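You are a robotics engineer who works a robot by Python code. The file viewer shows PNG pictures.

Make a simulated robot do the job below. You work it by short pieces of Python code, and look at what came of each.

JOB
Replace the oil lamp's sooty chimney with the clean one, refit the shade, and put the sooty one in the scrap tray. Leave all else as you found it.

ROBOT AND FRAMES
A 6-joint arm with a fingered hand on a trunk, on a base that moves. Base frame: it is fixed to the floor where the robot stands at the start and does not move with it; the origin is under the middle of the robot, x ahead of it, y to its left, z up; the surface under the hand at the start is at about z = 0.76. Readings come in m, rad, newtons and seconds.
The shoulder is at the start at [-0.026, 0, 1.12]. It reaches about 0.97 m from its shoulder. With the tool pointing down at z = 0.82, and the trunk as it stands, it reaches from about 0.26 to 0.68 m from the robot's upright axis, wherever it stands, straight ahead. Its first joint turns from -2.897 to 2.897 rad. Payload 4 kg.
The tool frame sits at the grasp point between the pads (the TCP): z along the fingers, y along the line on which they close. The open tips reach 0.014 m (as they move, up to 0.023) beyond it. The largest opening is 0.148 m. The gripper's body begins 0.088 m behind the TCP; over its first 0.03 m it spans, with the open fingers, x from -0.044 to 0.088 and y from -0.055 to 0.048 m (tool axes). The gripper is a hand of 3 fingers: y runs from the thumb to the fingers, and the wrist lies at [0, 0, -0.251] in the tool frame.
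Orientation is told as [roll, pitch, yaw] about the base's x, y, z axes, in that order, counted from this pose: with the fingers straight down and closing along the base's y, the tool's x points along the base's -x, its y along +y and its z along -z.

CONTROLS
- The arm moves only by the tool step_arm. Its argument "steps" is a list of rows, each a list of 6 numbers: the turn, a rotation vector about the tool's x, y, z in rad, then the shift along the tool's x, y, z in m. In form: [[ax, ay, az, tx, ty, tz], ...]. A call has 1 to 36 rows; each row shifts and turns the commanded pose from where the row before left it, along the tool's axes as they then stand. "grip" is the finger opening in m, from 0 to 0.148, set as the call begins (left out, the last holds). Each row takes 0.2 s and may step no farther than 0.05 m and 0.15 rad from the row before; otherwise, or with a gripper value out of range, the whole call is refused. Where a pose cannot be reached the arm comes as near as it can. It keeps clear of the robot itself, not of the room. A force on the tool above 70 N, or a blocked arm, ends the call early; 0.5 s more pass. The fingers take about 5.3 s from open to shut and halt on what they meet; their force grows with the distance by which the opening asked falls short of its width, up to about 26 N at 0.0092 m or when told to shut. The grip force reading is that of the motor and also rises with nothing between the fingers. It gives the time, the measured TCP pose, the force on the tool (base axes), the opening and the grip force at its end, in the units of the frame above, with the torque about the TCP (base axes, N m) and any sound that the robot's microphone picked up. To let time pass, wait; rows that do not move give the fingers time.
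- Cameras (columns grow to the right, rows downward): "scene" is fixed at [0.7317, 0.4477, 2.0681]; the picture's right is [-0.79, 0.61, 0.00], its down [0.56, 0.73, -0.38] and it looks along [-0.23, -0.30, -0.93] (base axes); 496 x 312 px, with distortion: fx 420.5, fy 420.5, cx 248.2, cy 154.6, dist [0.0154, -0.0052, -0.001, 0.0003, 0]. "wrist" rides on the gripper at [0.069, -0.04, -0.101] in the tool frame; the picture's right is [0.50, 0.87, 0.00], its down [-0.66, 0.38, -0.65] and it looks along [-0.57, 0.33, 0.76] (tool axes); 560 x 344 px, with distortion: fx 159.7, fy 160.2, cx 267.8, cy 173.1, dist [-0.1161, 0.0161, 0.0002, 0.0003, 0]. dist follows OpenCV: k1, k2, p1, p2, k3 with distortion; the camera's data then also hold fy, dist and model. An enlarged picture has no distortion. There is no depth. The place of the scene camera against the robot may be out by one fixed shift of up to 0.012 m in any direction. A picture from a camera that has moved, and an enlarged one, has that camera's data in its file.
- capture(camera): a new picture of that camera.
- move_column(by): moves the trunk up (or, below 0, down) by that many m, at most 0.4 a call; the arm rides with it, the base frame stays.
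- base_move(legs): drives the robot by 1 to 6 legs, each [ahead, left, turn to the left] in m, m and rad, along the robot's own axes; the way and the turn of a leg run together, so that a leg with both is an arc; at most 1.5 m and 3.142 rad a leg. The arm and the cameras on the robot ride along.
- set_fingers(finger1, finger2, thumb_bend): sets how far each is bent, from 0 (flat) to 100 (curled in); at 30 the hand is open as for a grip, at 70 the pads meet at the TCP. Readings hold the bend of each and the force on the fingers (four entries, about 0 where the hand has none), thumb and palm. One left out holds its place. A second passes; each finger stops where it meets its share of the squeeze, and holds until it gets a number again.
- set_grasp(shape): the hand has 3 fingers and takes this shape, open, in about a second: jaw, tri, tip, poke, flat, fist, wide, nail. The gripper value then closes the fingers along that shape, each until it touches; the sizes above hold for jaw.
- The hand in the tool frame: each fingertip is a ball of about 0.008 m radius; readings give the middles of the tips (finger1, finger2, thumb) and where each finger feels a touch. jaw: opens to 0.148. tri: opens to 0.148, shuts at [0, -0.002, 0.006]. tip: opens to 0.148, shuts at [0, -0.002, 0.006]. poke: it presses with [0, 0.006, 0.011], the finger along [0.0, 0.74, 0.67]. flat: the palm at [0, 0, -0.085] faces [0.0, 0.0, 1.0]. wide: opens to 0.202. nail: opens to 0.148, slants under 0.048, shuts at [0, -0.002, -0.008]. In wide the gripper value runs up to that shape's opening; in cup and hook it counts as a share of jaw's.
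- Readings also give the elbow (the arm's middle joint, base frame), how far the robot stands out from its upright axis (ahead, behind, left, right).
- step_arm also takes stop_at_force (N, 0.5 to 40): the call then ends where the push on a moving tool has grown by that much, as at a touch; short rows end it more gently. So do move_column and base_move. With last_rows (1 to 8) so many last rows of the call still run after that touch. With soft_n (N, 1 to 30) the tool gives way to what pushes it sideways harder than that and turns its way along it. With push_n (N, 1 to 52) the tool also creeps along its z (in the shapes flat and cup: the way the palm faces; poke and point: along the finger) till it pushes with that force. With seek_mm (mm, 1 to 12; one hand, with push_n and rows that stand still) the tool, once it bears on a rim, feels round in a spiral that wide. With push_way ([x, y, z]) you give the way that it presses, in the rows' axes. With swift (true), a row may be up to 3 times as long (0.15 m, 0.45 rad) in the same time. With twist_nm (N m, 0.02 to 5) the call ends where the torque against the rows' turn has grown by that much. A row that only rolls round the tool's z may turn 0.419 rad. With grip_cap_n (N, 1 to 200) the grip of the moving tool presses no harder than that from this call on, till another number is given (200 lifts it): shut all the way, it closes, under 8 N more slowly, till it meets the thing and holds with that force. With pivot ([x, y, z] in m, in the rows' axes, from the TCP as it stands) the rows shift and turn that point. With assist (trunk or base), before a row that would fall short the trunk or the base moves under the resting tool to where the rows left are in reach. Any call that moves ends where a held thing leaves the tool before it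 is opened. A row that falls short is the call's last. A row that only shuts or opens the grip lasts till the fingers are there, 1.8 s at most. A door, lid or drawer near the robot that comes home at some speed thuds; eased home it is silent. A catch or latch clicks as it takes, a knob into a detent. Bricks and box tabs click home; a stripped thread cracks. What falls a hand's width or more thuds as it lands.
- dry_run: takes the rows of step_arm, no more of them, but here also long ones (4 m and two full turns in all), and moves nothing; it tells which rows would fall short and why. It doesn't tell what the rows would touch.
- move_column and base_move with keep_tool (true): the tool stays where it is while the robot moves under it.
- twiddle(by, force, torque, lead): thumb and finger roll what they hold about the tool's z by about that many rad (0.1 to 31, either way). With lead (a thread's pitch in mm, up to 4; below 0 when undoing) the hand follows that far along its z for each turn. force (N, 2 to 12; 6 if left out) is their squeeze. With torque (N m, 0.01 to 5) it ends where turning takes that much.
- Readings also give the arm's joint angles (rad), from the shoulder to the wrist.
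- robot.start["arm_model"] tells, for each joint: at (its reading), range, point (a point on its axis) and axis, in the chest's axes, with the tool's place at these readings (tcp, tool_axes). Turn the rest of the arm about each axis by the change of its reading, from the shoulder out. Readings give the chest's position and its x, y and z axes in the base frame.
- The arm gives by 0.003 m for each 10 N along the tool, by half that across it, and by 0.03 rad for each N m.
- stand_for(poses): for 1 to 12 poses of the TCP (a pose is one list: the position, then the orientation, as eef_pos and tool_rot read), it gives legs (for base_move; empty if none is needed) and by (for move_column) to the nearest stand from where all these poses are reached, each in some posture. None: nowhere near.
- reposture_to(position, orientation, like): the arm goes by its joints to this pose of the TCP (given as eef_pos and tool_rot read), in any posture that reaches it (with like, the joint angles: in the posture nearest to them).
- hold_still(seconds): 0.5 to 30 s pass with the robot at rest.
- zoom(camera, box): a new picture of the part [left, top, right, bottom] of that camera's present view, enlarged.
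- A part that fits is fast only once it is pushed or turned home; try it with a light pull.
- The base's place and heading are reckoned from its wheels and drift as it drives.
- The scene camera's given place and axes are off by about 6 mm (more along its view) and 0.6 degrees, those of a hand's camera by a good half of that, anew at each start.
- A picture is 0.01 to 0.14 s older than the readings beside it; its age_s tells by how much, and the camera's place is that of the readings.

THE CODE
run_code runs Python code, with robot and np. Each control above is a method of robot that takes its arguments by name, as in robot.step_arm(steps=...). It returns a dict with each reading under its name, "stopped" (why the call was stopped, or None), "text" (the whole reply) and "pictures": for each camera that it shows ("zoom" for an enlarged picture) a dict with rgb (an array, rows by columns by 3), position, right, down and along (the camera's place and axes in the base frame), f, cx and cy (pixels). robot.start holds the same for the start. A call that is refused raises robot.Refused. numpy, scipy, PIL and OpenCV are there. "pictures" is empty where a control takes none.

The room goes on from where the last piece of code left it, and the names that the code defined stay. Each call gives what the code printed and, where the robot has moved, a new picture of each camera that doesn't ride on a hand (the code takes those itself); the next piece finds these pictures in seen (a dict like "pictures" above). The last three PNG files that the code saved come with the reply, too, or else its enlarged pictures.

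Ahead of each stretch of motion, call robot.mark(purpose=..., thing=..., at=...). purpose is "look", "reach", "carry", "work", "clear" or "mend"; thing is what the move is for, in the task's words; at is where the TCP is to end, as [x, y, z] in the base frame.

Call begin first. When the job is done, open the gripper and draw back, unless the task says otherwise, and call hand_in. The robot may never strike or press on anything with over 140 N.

Request:
begin()

```text
The code runs in /workdir/runs/start0.
t: 0.0
eef_pos: [0.3829, -0.1452, 1.1801]
tool_rot: [-0.001, 0.0, -0.001]
force: [-0.2, 1.3, 0.2]
moment: [-0.04, -0.03, -0.01]
width: 0.148
grip_force: 0.0
shape: jaw
bend: [30.0, 30.0, 30.0]
finger forces: [0.0, 0.0, 0.0, 0.1, 0.0, 0.0]
fingertips: [[0.0711, 0.041, 0.0055], [-0.0705, 0.0407, 0.0066], [-0.0003, -0.0818, 0.0054]]
joint angles: [0.382, 0.014, 0.0, 1.693, 0.054, 1.307, -1.963]
elbow: [0.0639, -0.019, 1.4859]
trunk travel left (down, up): [-0.27, 0.047]
robot x, y, heading: [0.0002, -0.0023, 0.0]
stands out: [0.466, 0.281, 0.347, 0.26]
chest position: [-0.0556, 0.0006, 1.1243]
chest axes: [[0.9905, 0.0, -0.1374], [0.0, 1.0, 0.0], [0.1374, 0.0, 0.9905]]
at 0 s; pictures: scene
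```

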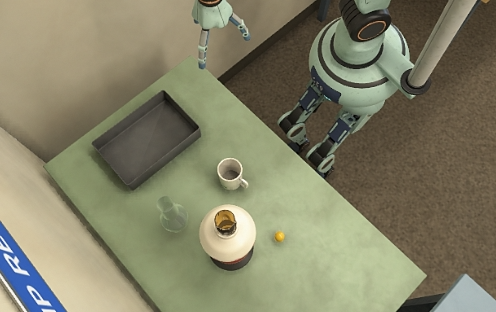

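```python
from PIL import Image
import json
print({k:(v if k not in('pictures',) else list(v.keys())) for k,v in robot.start.items()})
def save(p,name,s=1):
    im=Image.fromarray(p['rgb'])
    if s!=1: im=im.resize((int(im.width*s),int(im.height*s)),Image.LANCZOS)
    im.save(name)
r=robot.capture(camera='wrist'); w0=r['pictures']['wrist']; save(w0,'w0.png',2)
print({k:v for k,v in w0.items() if k!='rgb'})
r=robot.zoom(camera='scene',box=[140,170,300,290]); z0=r['pictures']['zoom']; save(z0,'z0.png')
print({k:v for k,v in z0.items() if k!='rgb'}, z0['rgb'].shape)
s0=robot.start['pictures']['scene']; save(s0,'s0.png',3)
print({k:v for k,v in s0.items() if k!='rgb'})
```

```text
{'stopped': None, 'text': 't: 0.0\neef_pos: [0.3829, -0.1452, 1.1801]\ntool_rot: [-0.001, 0.0, -0.001]\nforce: [-0.2, 1.3, 0.2]\nmoment: [-0.04, -0.03, -0.01]\nwidth: 0.148\ngrip_force: 0.0\nshape: jaw\nbend: [30.0, 30.0, 30.0]\nfinger forces: [0.0, 0.0, 0.0, 0.1, 0.0, 0.0]\nfingertips: [[0.0711, 0.041, 0.0055], [-0.0705, 0.0407, 0.0066], [-0.0003, -0.0818, 0.0054]]\njoint angles: [0.382, 0.014, 0.0, 1.693, 0.054, 1.307, -1.963]\nelbow: [0.0639, -0.019, 1.4859]\ntrunk travel left (down, up): [-0.27, 0.047]\nrobot x, y, heading: [0.0002, -0.0023, 0.0]\nstands out: [0.466, 0.281, 0.347, 0.26]\nchest position: [-0.0556, 0.0006, 1.1243]\nchest axes: [[0.9905, 0.0, -0.1374], [0.0, 1.0, 0.0], [0.1374, 0.0, 0.9905]]', 't': 0.0, 'eef_pos': [0.3829, -0.1452, 1.1801], 'tool_rot': [-0.001, 0.0, -0.001], 'force': [-0.2, 1.3, 0.2], 'moment': [-0.04, -0.03, -0.01], 'width': 0.148, 'grip_force': 0.0, 'shape': 'jaw', 'bend': [30.0, 30.0, 30.0], 'finger forces': [0.0, 0.0, 0.0, 0.1, 0.0, 0.0], 'fingertips': [[0.0711, 0.041, 0.0055], [-0.0705, 0.0407, 0.0066], [-0.0003, -0.0818, 0.0054]], 'joint angles': [0.382, 0.014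, 0.0, 1.693, 0.054, 1.307, -1.963], 'elbow': [0.0639, -0.019, 1.4859], 'trunk travel left (down, up)': [-0.27, 0.047], 'robot x, y, heading': [0.0002, -0.0023, 0.0], 'stands out': [0.466, 0.281, 0.347, 0.26], 'chest position': [-0.0556, 0.0006, 1.1243], 'chest axes': [[0.9905, 0.0, -0.1374], [0.0, 1.0, 0.0], [0.1374, 0.0, 0.9905]], 'pictures': ['scene', 'wrist'], 'arm_model': {'at': [0.38275, 0.01361, 0.0, 1.69297, 0.05323, 1.30673, -1.96419], 'range': [[-2.86234, 2.86234], [-1.46608, 2.05949], [0.0, 0.0], [0.03491, 2.56563], [-2.86234, 2.86234], [-2.00713, 2.00713], [-3.00197, 3.00197]], 'point': [[0.03, 0.0, -0.1675], [0.03, 0.0, 0.0], [0.0314, -0.0006, 0.1123], [0.07, -0.0161, 0.3738], [0.1765, -0.059, 0.3965], [0.3925, -0.1459, 0.3647], [0.4021, -0.1459, 0.2953]], 'axis': [[0.0, 0.0, -1.0], [0.3734, 0.9277, 0.0], [0.0, 0.0, 0.0], [0.3734, 0.9277, 0.0], [0.9191, -0.37, -0.1355], [0.3796, 0.9236, 0.0528], [0.1379, 0.0, -0.9905]], 'slides': [False, False, False, False, False, False, False], 'tcp': [0.427, -0.1459, 0.1164], 'tool_axes': [[-0.9905, 0.0, -0.1379], [0.0, 1.0, 0.0], [0.1379, 0.0, -0.9905]]}}
{'position': array([ 0.314 , -0.1855,  1.2797]), 'right': array([-0.4992,  0.8665, -0.001 ]), 'down': array([0.6564, 0.3789, 0.6524]), 'along': array([ 0.5656,  0.3251, -0.7578]), 'f': 159.7, 'cx': 267.8, 'cy': 173.1, 'fy': 160.2, 'dist': array([-0.1161,  0.0161,  0.0002,  0.0003,  0.    ]), 'model': 'radial', 'age_s': 0.051}
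{'position': array([0.7317, 0.4477, 2.0681]), 'right': array([-0.7931,  0.6091,  0.    ]), 'down': array([ 0.5644,  0.7349, -0.3761]), 'along': array([-0.2291, -0.2983, -0.9266]), 'f': 1093.1, 'cx': 321.0, 'cy': -40.2, 'age_s': 0.023} (312, 496, 3)
{'position': array([0.7317, 0.4477, 2.0681]), 'right': array([-0.7931,  0.6091,  0.    ]), 'down': array([ 0.5644,  0.7349, -0.3761]), 'along': array([-0.2291, -0.2983, -0.9266]), 'f': 420.5, 'cx': 248.2, 'cy': 154.6, 'fy': 420.5, 'dist': array([ 0.0154, -0.0052, -0.001 ,  0.0003,  0.    ]), 'model': 'radial', 'age_s': 0.023}
at 0 s; pictures: w0.png, z0.png, s0.png
```

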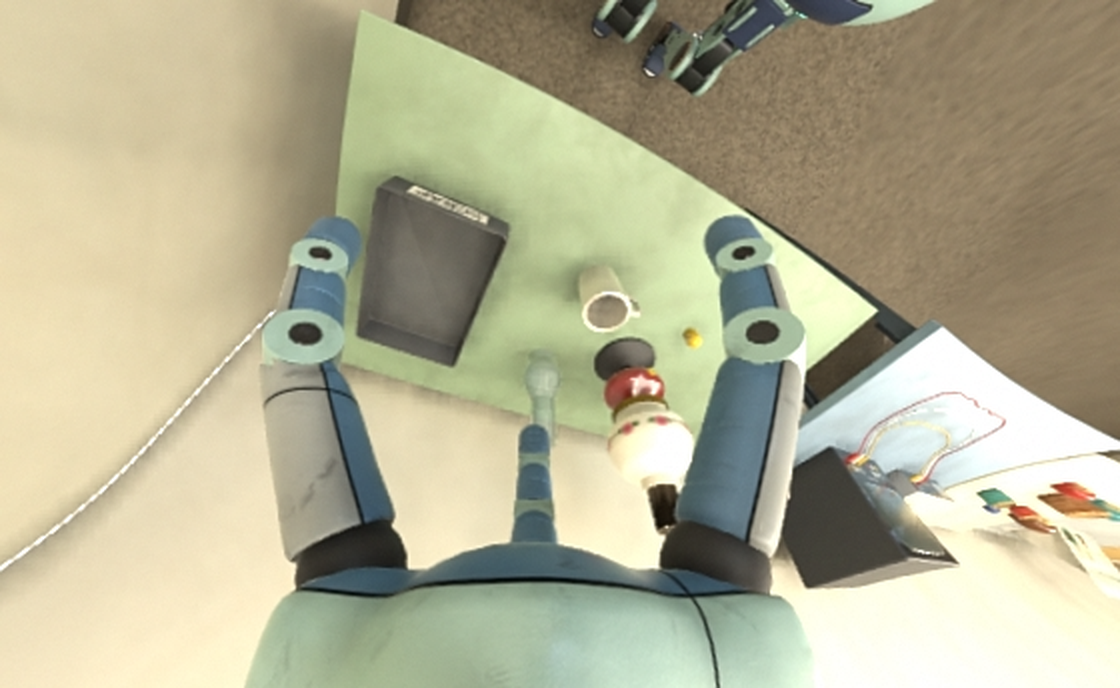

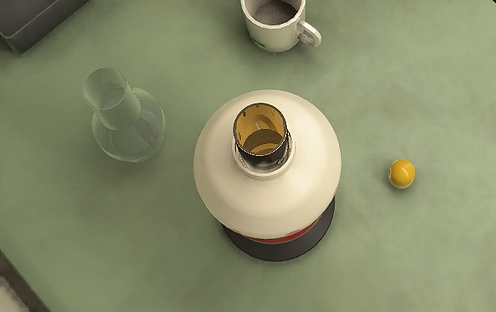

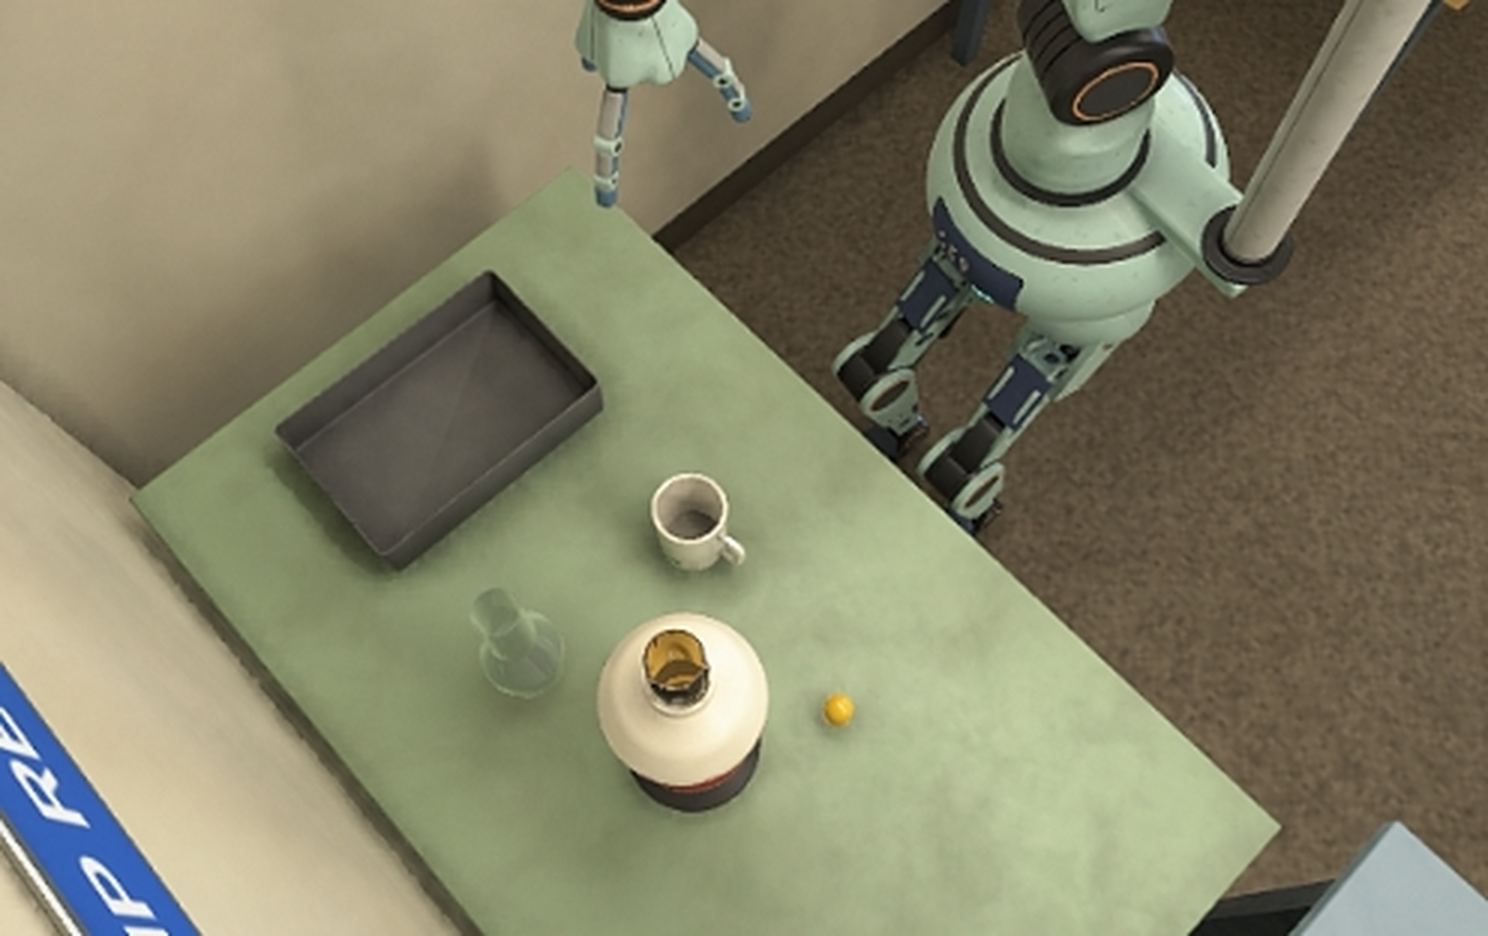

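```python
def Z(cam,box,name,s=2):
    r=robot.zoom(camera=cam,box=box); p=r['pictures']['zoom']; save(p,name,s)
    print(name,{k:(np.round(v,4).tolist() if isinstance(v,np.ndarray) else v) for k,v in p.items() if k!='rgb'}, p['rgb'].shape)
    return p
zw1=Z('wrist',[240,160,400,275],'zw1.png')
zs1=Z('scene',[185,195,275,275],'zs1.png',2.5)
zs2=Z('scene',[140,188,210,240],'zs2.png',2.5)
```

```text
zw1.png {'position': [0.314, -0.1855, 1.2797], 'right': [-0.4992, 0.8665, -0.001], 'down': [0.6564, 0.3789, 0.6524], 'along': [0.5656, 0.3251, -0.7578], 'f': 417.1, 'cx': 119.1, 'cy': 37.3, 'age_s': 0.051} (344, 560, 3)
zs1.png {'position': [0.7317, 0.4477, 2.0681], 'right': [-0.7931, 0.6091, 0.0], 'down': [0.5644, 0.7349, -0.3761], 'along': [-0.2291, -0.2983, -0.9266], 'f': 1639.7, 'cx': 318.8, 'cy': -157.8, 'age_s': 0.023} (312, 496, 3)
zs2.png {'position': [0.7317, 0.4477, 2.0681], 'right': [-0.7931, 0.6091, 0.0], 'down': [0.5644, 0.7349, -0.3761], 'along': [-0.2291, -0.2983, -0.9266], 'f': 2517.0, 'cx': 685.6, 'cy': -199.9, 'age_s': 0.023} (312, 496, 3)
at 0 s; pictures: zw1.png, zs1.png, zs2.png
```

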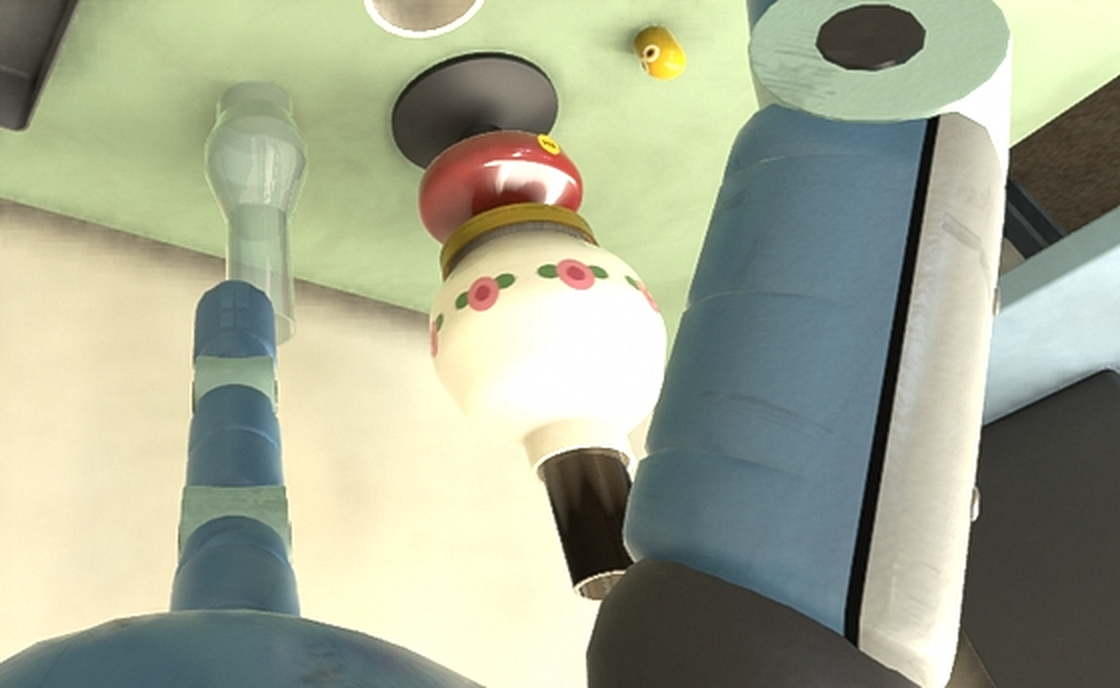

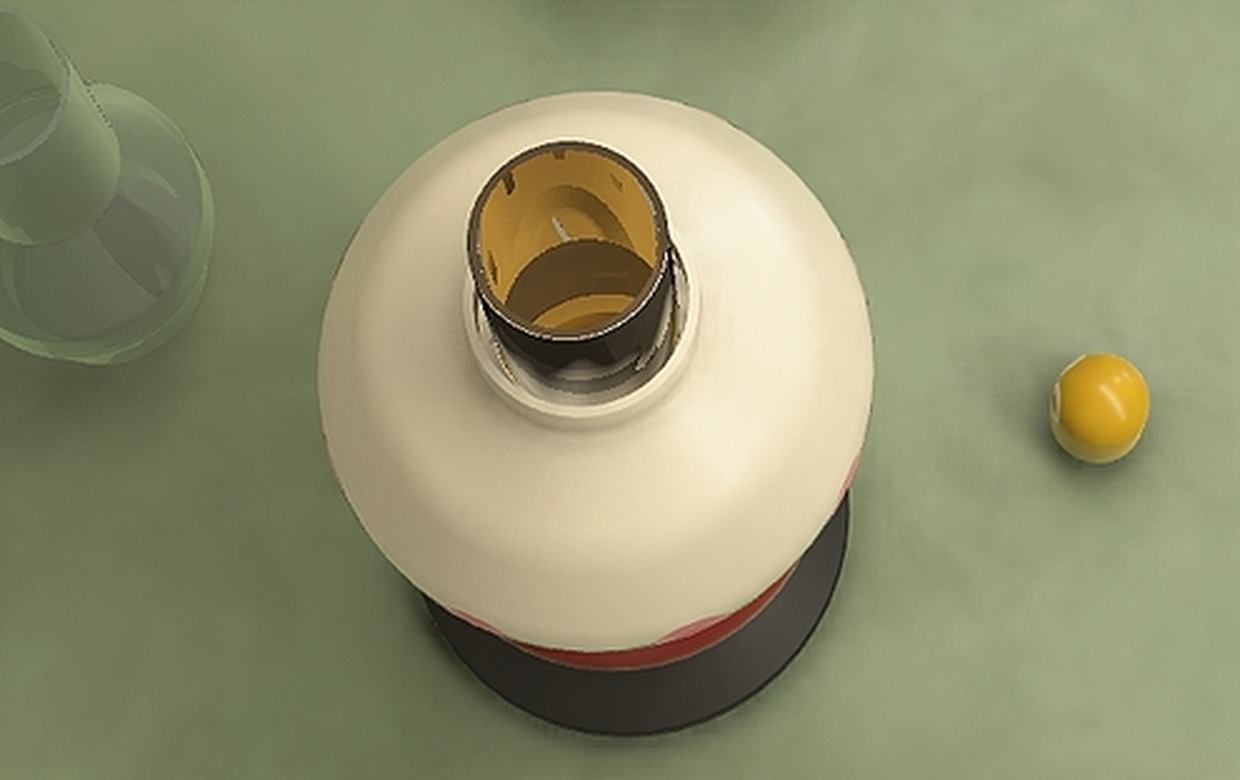

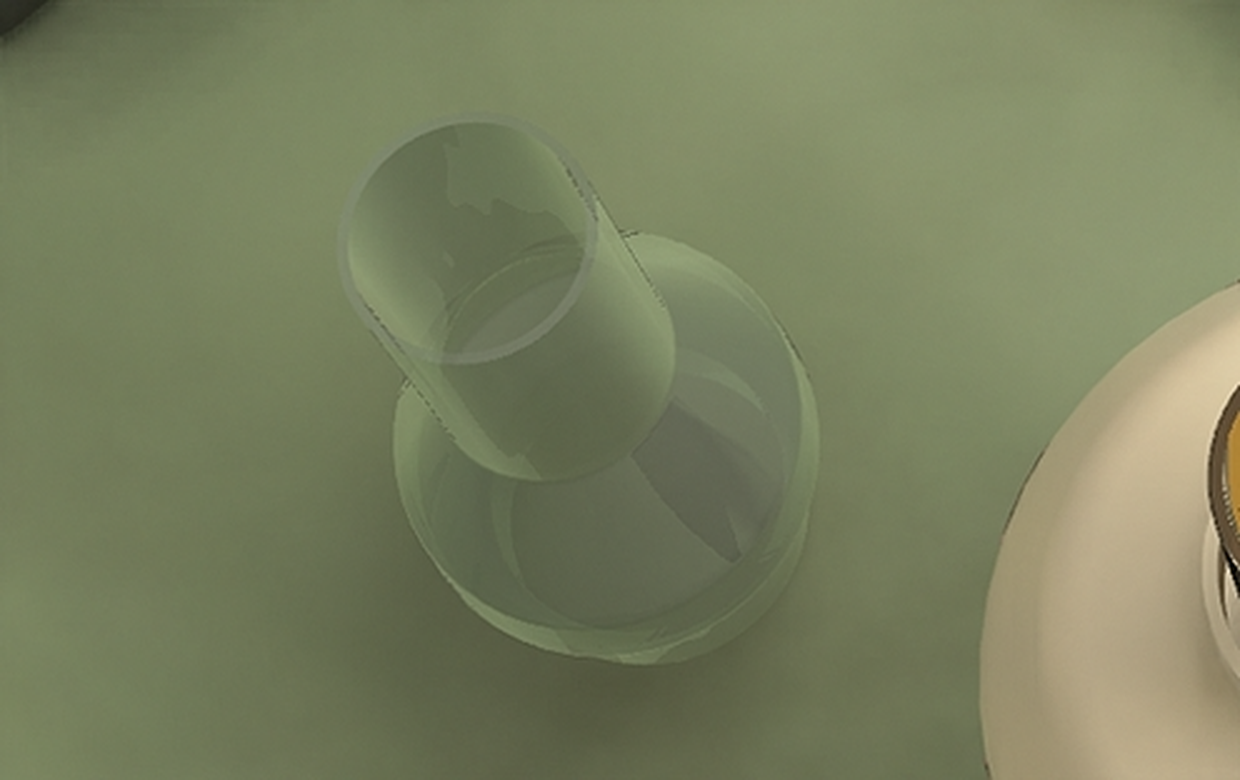

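```python
import cv2
def ray(p,u,v):
    fx=p['f']; fy=p.get('fy',fx)
    if 'dist' in p:
        K=np.array([[fx,0,p['cx']],[0,fy,p['cy']],[0,0,1]])
        x,y=cv2.undistortPointsIter(np.array([[[u,v]]],float),K,np.array(p['dist'],float),None,None,(3,100,1e-9))[0,0]
    else:
        x=(u-p['cx'])/fx; y=(v-p['cy'])/fy
    d=np.array(p['along'])+x*np.array(p['right'])+y*np.array(p['down'])
    return np.array(p['position']),d/np.linalg.norm(d)
def proj(p,P):
    P=np.atleast_2d(P)-np.array(p['position'])
    x=P@np.array(p['right']);y=P@np.array(p['down']);z=P@np.array(p['along'])
    x=x/z;y=y/z
    if 'dist' in p:
        k1,k2,p1,p2,k3=p['dist']; r2=x*x+y*y
        f=1+k1*r2+k2*r2*r2+k3*r2**3
        x,y=x*f+2*p1*x*y+p2*(r2+2*x*x), y*f+p1*(r2+2*y*y)+2*p2*x*y
    return np.c_[p['cx']+p['f']*x,p['cy']+p.get('fy',p['f'])*y]
def onz(p,u,v,z):
    o,d=ray(p,u,v); return o+d*(z-o[2])/d[2]
def tri(*rs):
    A=np.zeros((3,3));b=np.zeros(3)
    for o,d in rs:
        M=np.eye(3)-np.outer(d,d);A+=M;b+=M@o
    X=np.linalg.solve(A,b)
    return X,[np.linalg.norm((np.eye(3)-np.outer(d,d))@(X-o)) for o,d in rs]
np.set_printoptions(precision=4,suppress=True)
print('chim top',tri(ray(zs1,568/2.5,240/2.5),ray(zw1,607/2,585/2)))
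print('neck top',tri(ray(zs1,580/2.5,305/2.5),ray(zw1,584/2,464/2)))
print('foot',tri(ray(zs1,628/2.5,520/2.5),ray(zw1,474/2,112/2)))
print('ball',tri(ray(zs1,1100/2.5,408/2.5),ray(zw1,660/2,53/2)))
print('clean top',tri(ray(zs2,468/2.5,238/2.5),ray(zw1,262/2,328/2)))
print('clean bottom',tri(ray(zs2,650/2.5,510/2.5),ray(zw1,255/2,107/2)))
for n,a,b in [('corner1',(571,167),(361,10)),('corner2',(1280,827),(878,310)),('tray1',(491,270),(396,177)),('tray2',(598,379),(509,228)),('tray3',(385,558),(455,365)),('tray4',(275,432),(358,335)),('mug',(689,508),(607,311))]:
    print(n,tri(ray(s0,a[0]/3,a[1]/3),ray(w0,b[0]/2,b[1]/2)))
print(onz(s0,131/3,497/3,0.76))
zw2=Z('wrist',[285,160,365,225],'zw2.png')
zw3=Z('wrist',[290,210,370,275],'zw3.png')
zw4=Z('wrist',[240,168,300,228],'zw4.png')
```

```text
chim top (array([0.6416, 0.2344, 1.1201]), [np.float64(0.004643980185603107), np.float64(0.004643980185603172)])
neck top (array([0.6398, 0.2378, 1.0569]), [np.float64(0.0009125800532873703), np.float64(0.0009125800532873426)])
foot (array([0.641 , 0.2394, 0.753 ]), [np.float64(0.0012647185477907333), np.float64(0.0012647185477906455)])
ball (array([0.5047, 0.3054, 0.7759]), [np.float64(0.0021648727227897417), np.float64(0.0021648727227896298)])
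clean top (array([0.7258, 0.0709, 0.9718]), [np.float64(0.0012196830749014803), np.float64(0.0012196830749015863)])
clean bottom (array([0.7269, 0.0702, 0.7575]), [np.float64(0.001600782319181668), np.float64(0.0016007823191817932)])
corner1 (array([ 0.3346, -0.4274,  0.7484]), [np.float64(0.0019064191968685502), np.float64(0.0019064191968686673)])
corner2 (array([0.2216, 0.6641, 0.7517]), [np.float64(0.0018602491372965778), np.float64(0.0018602491372965684)])
tray1 (array([ 0.5007, -0.3157,  0.808 ]), [np.float64(0.009908374320377923), np.float64(0.009908374320377965)])
tray2 (array([ 0.4858, -0.1355,  0.8082]), [np.float64(0.0022200905706689505), np.float64(0.00222009057066885)])
tray3 (array([ 0.7841, -0.1016,  0.8155]), [np.float64(0.0025031031920562173), np.float64(0.002503103192056402)])
tray4 (array([ 0.8026, -0.2951,  0.8181]), [np.float64(0.0024556788744501783), np.float64(0.0024556788744499827)])
mug (array([0.5077, 0.0602, 0.8545]), [np.float64(0.0014418556813479352), np.float64(0.0014418556813480862)])
[ 0.9699 -0.3544  0.76  ]
zw2.png {'position': [0.314, -0.1855, 1.2797], 'right': [-0.4992, 0.8665, -0.001], 'down': [0.6564, 0.3789, 0.6524], 'along': [0.5656, 0.3251, -0.7578], 'f': 801.2, 'cx': -22.0, 'cy': 68.6, 'age_s': 0.051} (344, 560, 3)
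zw3.png {'position': [0.314, -0.1855, 1.2797], 'right': [-0.4992, 0.8665, -0.001], 'down': [0.6564, 0.3789, 0.6524], 'along': [0.5656, 0.3251, -0.7578], 'f': 725.4, 'cx': -28.4, 'cy': -168.8, 'age_s': 0.051} (344, 560, 3)
zw4.png {'position': [0.314, -0.1855, 1.2797], 'right': [-0.4992, 0.8665, -0.001], 'down': [0.6564, 0.3789, 0.6524], 'along': [0.5656, 0.3251, -0.7578], 'f': 902.0, 'cx': 267.0, 'cy': 28.5, 'age_s': 0.051} (344, 560, 3)
at 0 s; pictures: zw2.png, zw3.png, zw4.png
```

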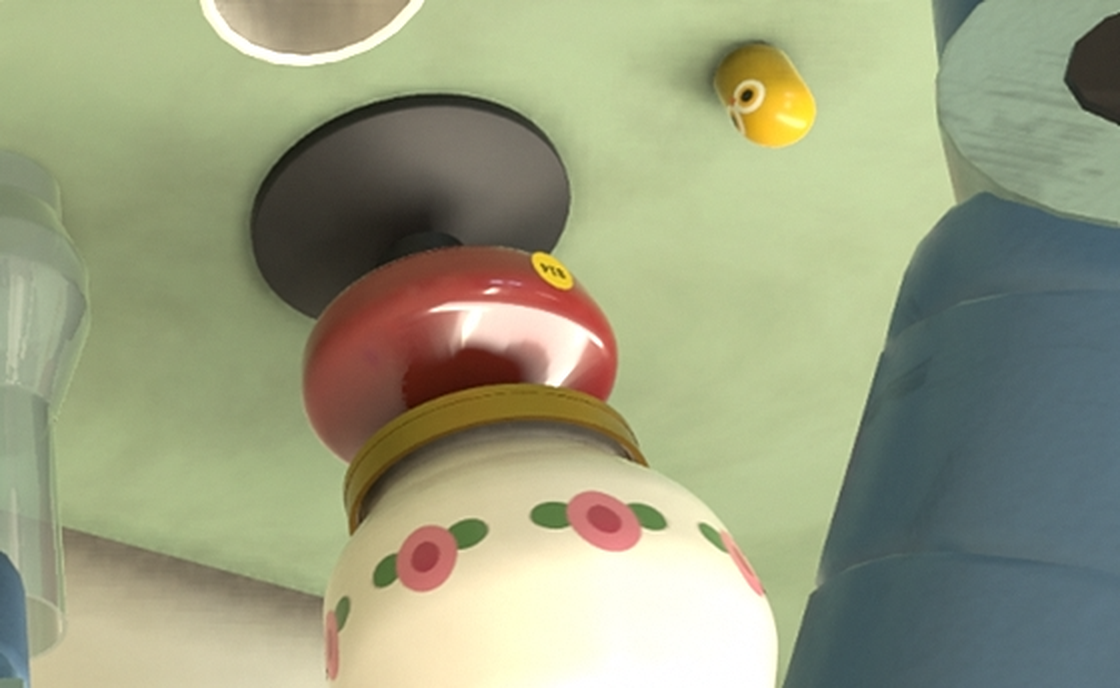

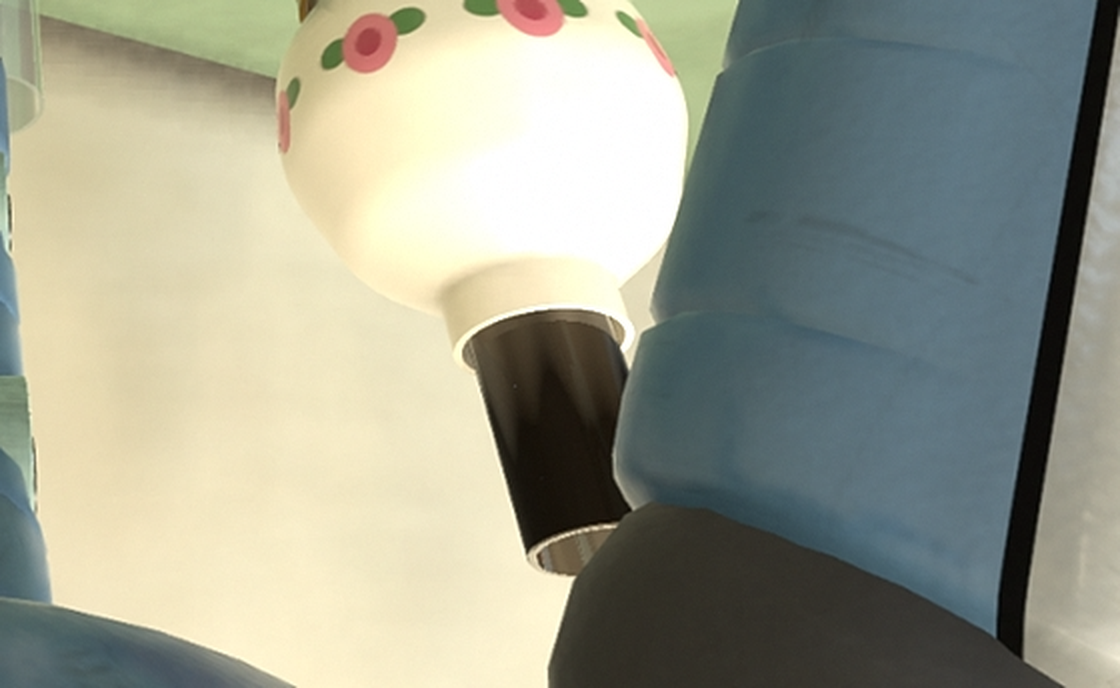

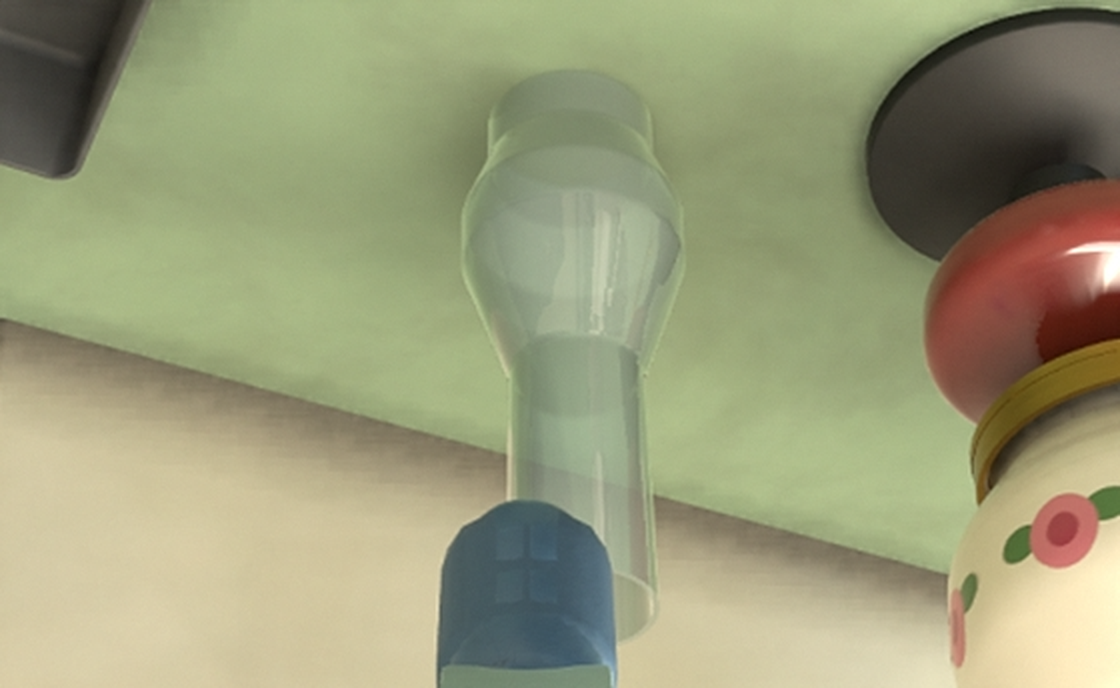

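```python
from scipy.optimize import least_squares
from PIL import ImageDraw
def circ(c,r,n=90):
    t=np.linspace(0,2*np.pi,n); return np.c_[c[0]+r*np.cos(t),c[1]+r*np.sin(t),np.full(n,c[2])]
def fitcirc(obs,x0,fix=None):
    # obs: list of (pic,scale,pts)
    x0=np.array(x0,float); free=[i for i in range(4) if not(fix and i in fix)]
    def f(v):
        x=x0.copy(); x[free]=v; res=[]
        for p,s,pts in obs:
            q=(proj(p,circ(x[:3],x[3],1440))+0.5)*s-0.5
            cen=q.mean(0)
            for a in pts:
                d=np.linalg.norm(q-a,axis=1);i=d.argmin()
                t=q[(i+1)%1439]-q[(i-1)%1439]; t/=np.linalg.norm(t)
                res.append((t[0]*(a[1]-q[i,1])-t[1]*(a[0]-q[i,0]))/s)
        return np.array(res)
    o=least_squares(f,x0[free],diff_step=None,x_scale=0.001); x=x0.copy(); x[free]=o.x
    return x,np.sqrt((o.fun**2).mean())
def overlay(p,s,cs,name,pts=None):
    im=Image.fromarray(p['rgb']); im=im.resize((int(im.width*s),int(im.height*s)),Image.LANCZOS); d=ImageDraw.Draw(im)
    for c in cs:
        q=(proj(p,circ(c[:3],c[3]))+0.5)*s-0.5
        d.line([tuple(a) for a in q],fill=(255,0,255),width=1)
    if pts is not None:
        for a in (proj(p,np.array(pts))+0.5)*s-0.5:
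            d.ellipse([a[0]-3,a[1]-3,a[0]+3,a[1]+3],outline=(255,0,0))
    im.save(name)
ct=fitcirc([(zs1,2.5,[(568,140),(467,240),(670,238),(568,340),(497,168),(640,168),(640,310),(497,312)]),(zw3,2,[(527,557),(545,538),(580,527),(612,523),(545,572),(570,576)])],[.641,.238,1.12,.0235]);print('ct',ct)
nt=fitcirc([(zs1,2.5,[(464,305),(697,303),(582,419),(500,388),(665,385)]),(zw3,2,[(454,354),(470,330),(510,311),(560,304),(605,310),(634,332),(470,370),(628,350)])],[.641,.238,1.057,.0285]);print('nt',nt)
ft=fitcirc([(zs1,2.5,[(630,735),(848,515),(800,655),(720,715),(520,702),(450,640)]),(zw2,2,[(255,232),(290,160),(360,118),(440,105),(520,125),(569,190),(555,238),(280,295)])],[.641,.238,.76,.07]);print('ft',ft)
cl=fitcirc([(zs2,2.5,[(338,245),(480,114),(599,228),(460,364),(385,148),(562,150),(560,322),(372,322)]),(zw4,2,[(659,603),(645,583),(620,573),(645,630),(622,641)])],[.726,.07,.97,.0235]);print('cl',cl)
cb=fitcirc([(zs2,2.5,[(650,665),(740,636),(795,570)]),(zw4,2,[(570,69),(520,81),(495,106),(620,80),(647,106)])],[.726,.07,.755,.031]);print('cb',cb)
rg=fitcirc([(zw2,2,[(352,530),(362,488),(400,452),(460,425),(520,417),(580,422),(625,443),(648,467)])],[.641,.238,.92,.055],fix=[0,1]);print('ringtop',rg)
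rb=fitcirc([(zw2,2,[(345,485),(365,445),(410,410),(470,389),(520,384),(570,388),(610,408),(638,440)])],[.641,.238,.91,.055],fix=[0,1]);print('ringbot',rb)
```

```text
ct (array([0.6383, 0.2367, 1.121 , 0.0242]), np.float64(1.1839477312366011))
nt (array([0.6397, 0.2372, 1.0582, 0.0291]), np.float64(1.6415408261530724))
ft (array([0.6405, 0.2377, 0.7622, 0.0688]), np.float64(2.599437128165956))
cl (array([0.7254, 0.0716, 0.9729, 0.0226]), np.float64(2.1847891873780596))
cb (array([0.7268, 0.0699, 0.7657, 0.0362]), np.float64(1.855720174646409))
ringtop (array([0.641 , 0.238 , 0.9166, 0.0541]), np.float64(1.906967237568192))
ringbot (array([0.641 , 0.238 , 0.9018, 0.054 ]), np.float64(1.3316584536487932))
at 0 s; pictures: none, as the robot has not moved
```

```python
L=np.array([0.640,0.238])
prof=[(1.121,.0235),(1.058,.0287),(1.040,.0287),(1.02,.058),(0.975,.073),(0.917,.054),(0.902,.054),(0.762,.069)]
overlay(zw1,2,[[*L,z,r] for z,r in prof],'o1.png')
C=np.array([0.726,0.071])
cp=[(0.755,.031),(0.78,.031),(0.825,.04),(0.88,.0235),(0.972,.0235)]
overlay(zw4,2,[[*C,z,r] for z,r in cp],'o2.png')
overlay(zs1,2.5,[[*L,z,r] for z,r in prof],'o3.png')
```

```text
at 0 s; pictures: o1.png, o2.png, o3.png
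```

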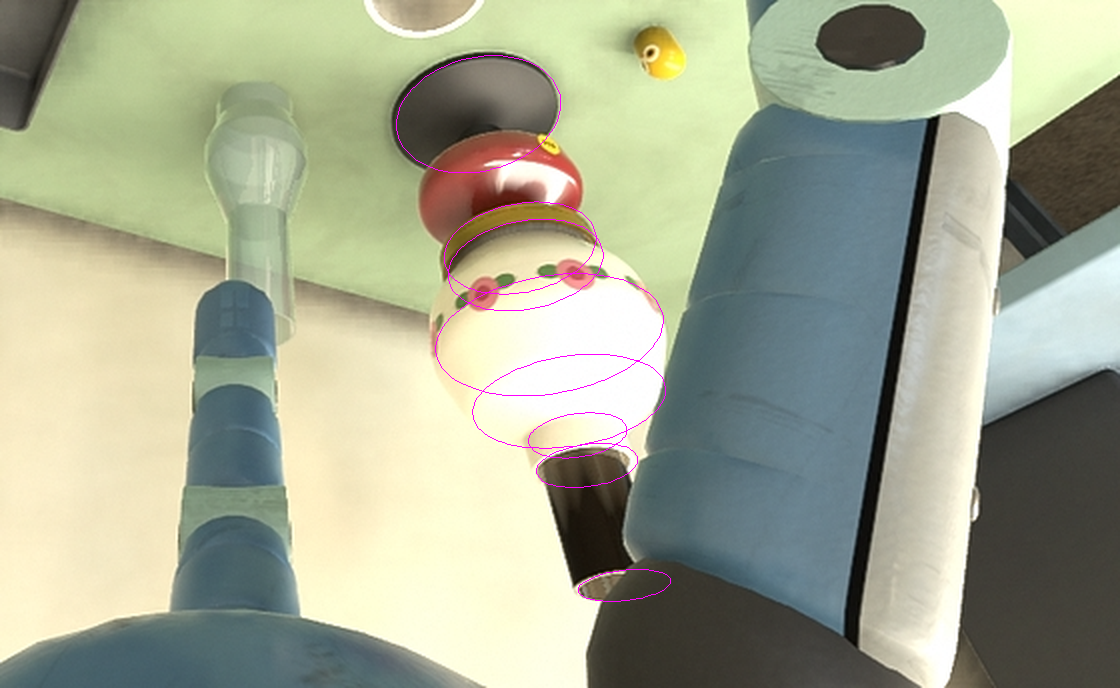

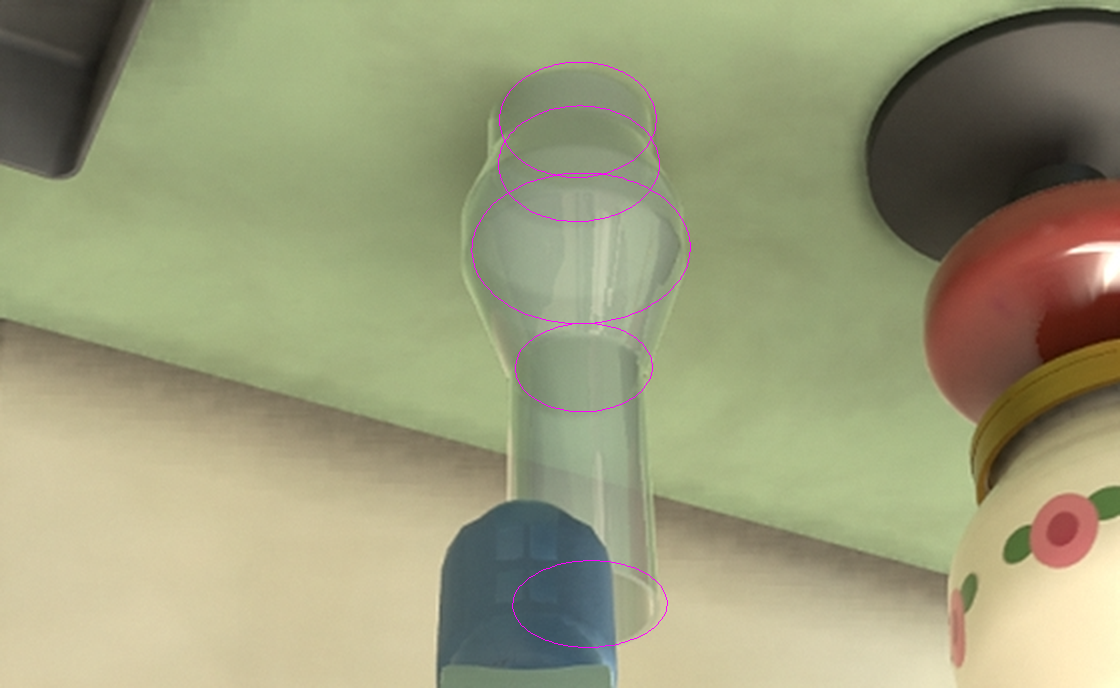

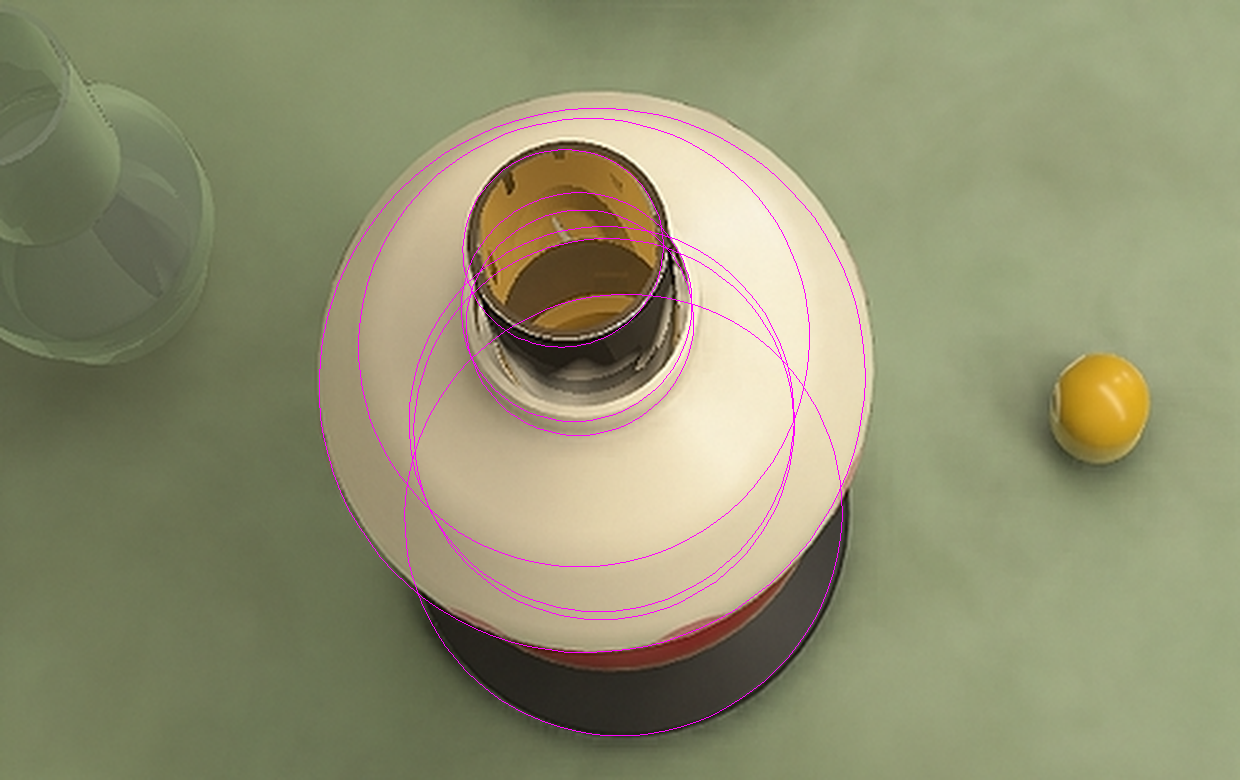

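```python
poses=[[0.64,0.238,1.063,0,0,0],[0.64,0.238,1.31,0,0,0],[0.58,0.45,0.91,0,0,0],[0.726,0.071,0.95,0,0,0],[0.726,0.071,1.19,0,0,0],[0.62,-0.21,0.955,0,0,0]]
print(robot.stand_for(poses=poses))
zs3=Z('scene',[250,0,450,190],'zs3.png',2.5)
zw5=Z('wrist',[260,0,500,110],'zw5.png')
zw6=Z('wrist',[165,80,275,190],'zw6.png')
```

```text
{'stopped': None, 'text': 'legs: [[0.15, 0.15, 0.0]]\nby: 0.0', 'legs': [[0.15, 0.15, 0.0]], 'by': 0.0, 'pictures': {}}
zs3.png {'position': [0.7317, 0.4477, 2.0681], 'right': [-0.7931, 0.6091, 0.0], 'down': [0.5644, 0.7349, -0.3761], 'along': [-0.2291, -0.2983, -0.9266], 'f': 691.2, 'cx': 81.1, 'cy': 253.3, 'age_s': 0.023} (312, 496, 3)
zw5.png {'position': [0.314, -0.1855, 1.2797], 'right': [-0.4992, 0.8665, -0.001], 'down': [0.6564, 0.3789, 0.6524], 'along': [0.5656, 0.3251, -0.7578], 'f': 295.8, 'cx': 17.1, 'cy': 428.6, 'age_s': 0.051} (344, 560, 3)
zw6.png {'position': [0.314, -0.1855, 1.2797], 'right': [-0.4992, 0.8665, -0.001], 'down': [0.6564, 0.3789, 0.6524], 'along': [0.5656, 0.3251, -0.7578], 'f': 456.5, 'cx': 431.3, 'cy': 292.7, 'age_s': 0.051} (344, 560, 3)
at 0 s; pictures: scene, zs3.png, zw5.png, zw6.png
```

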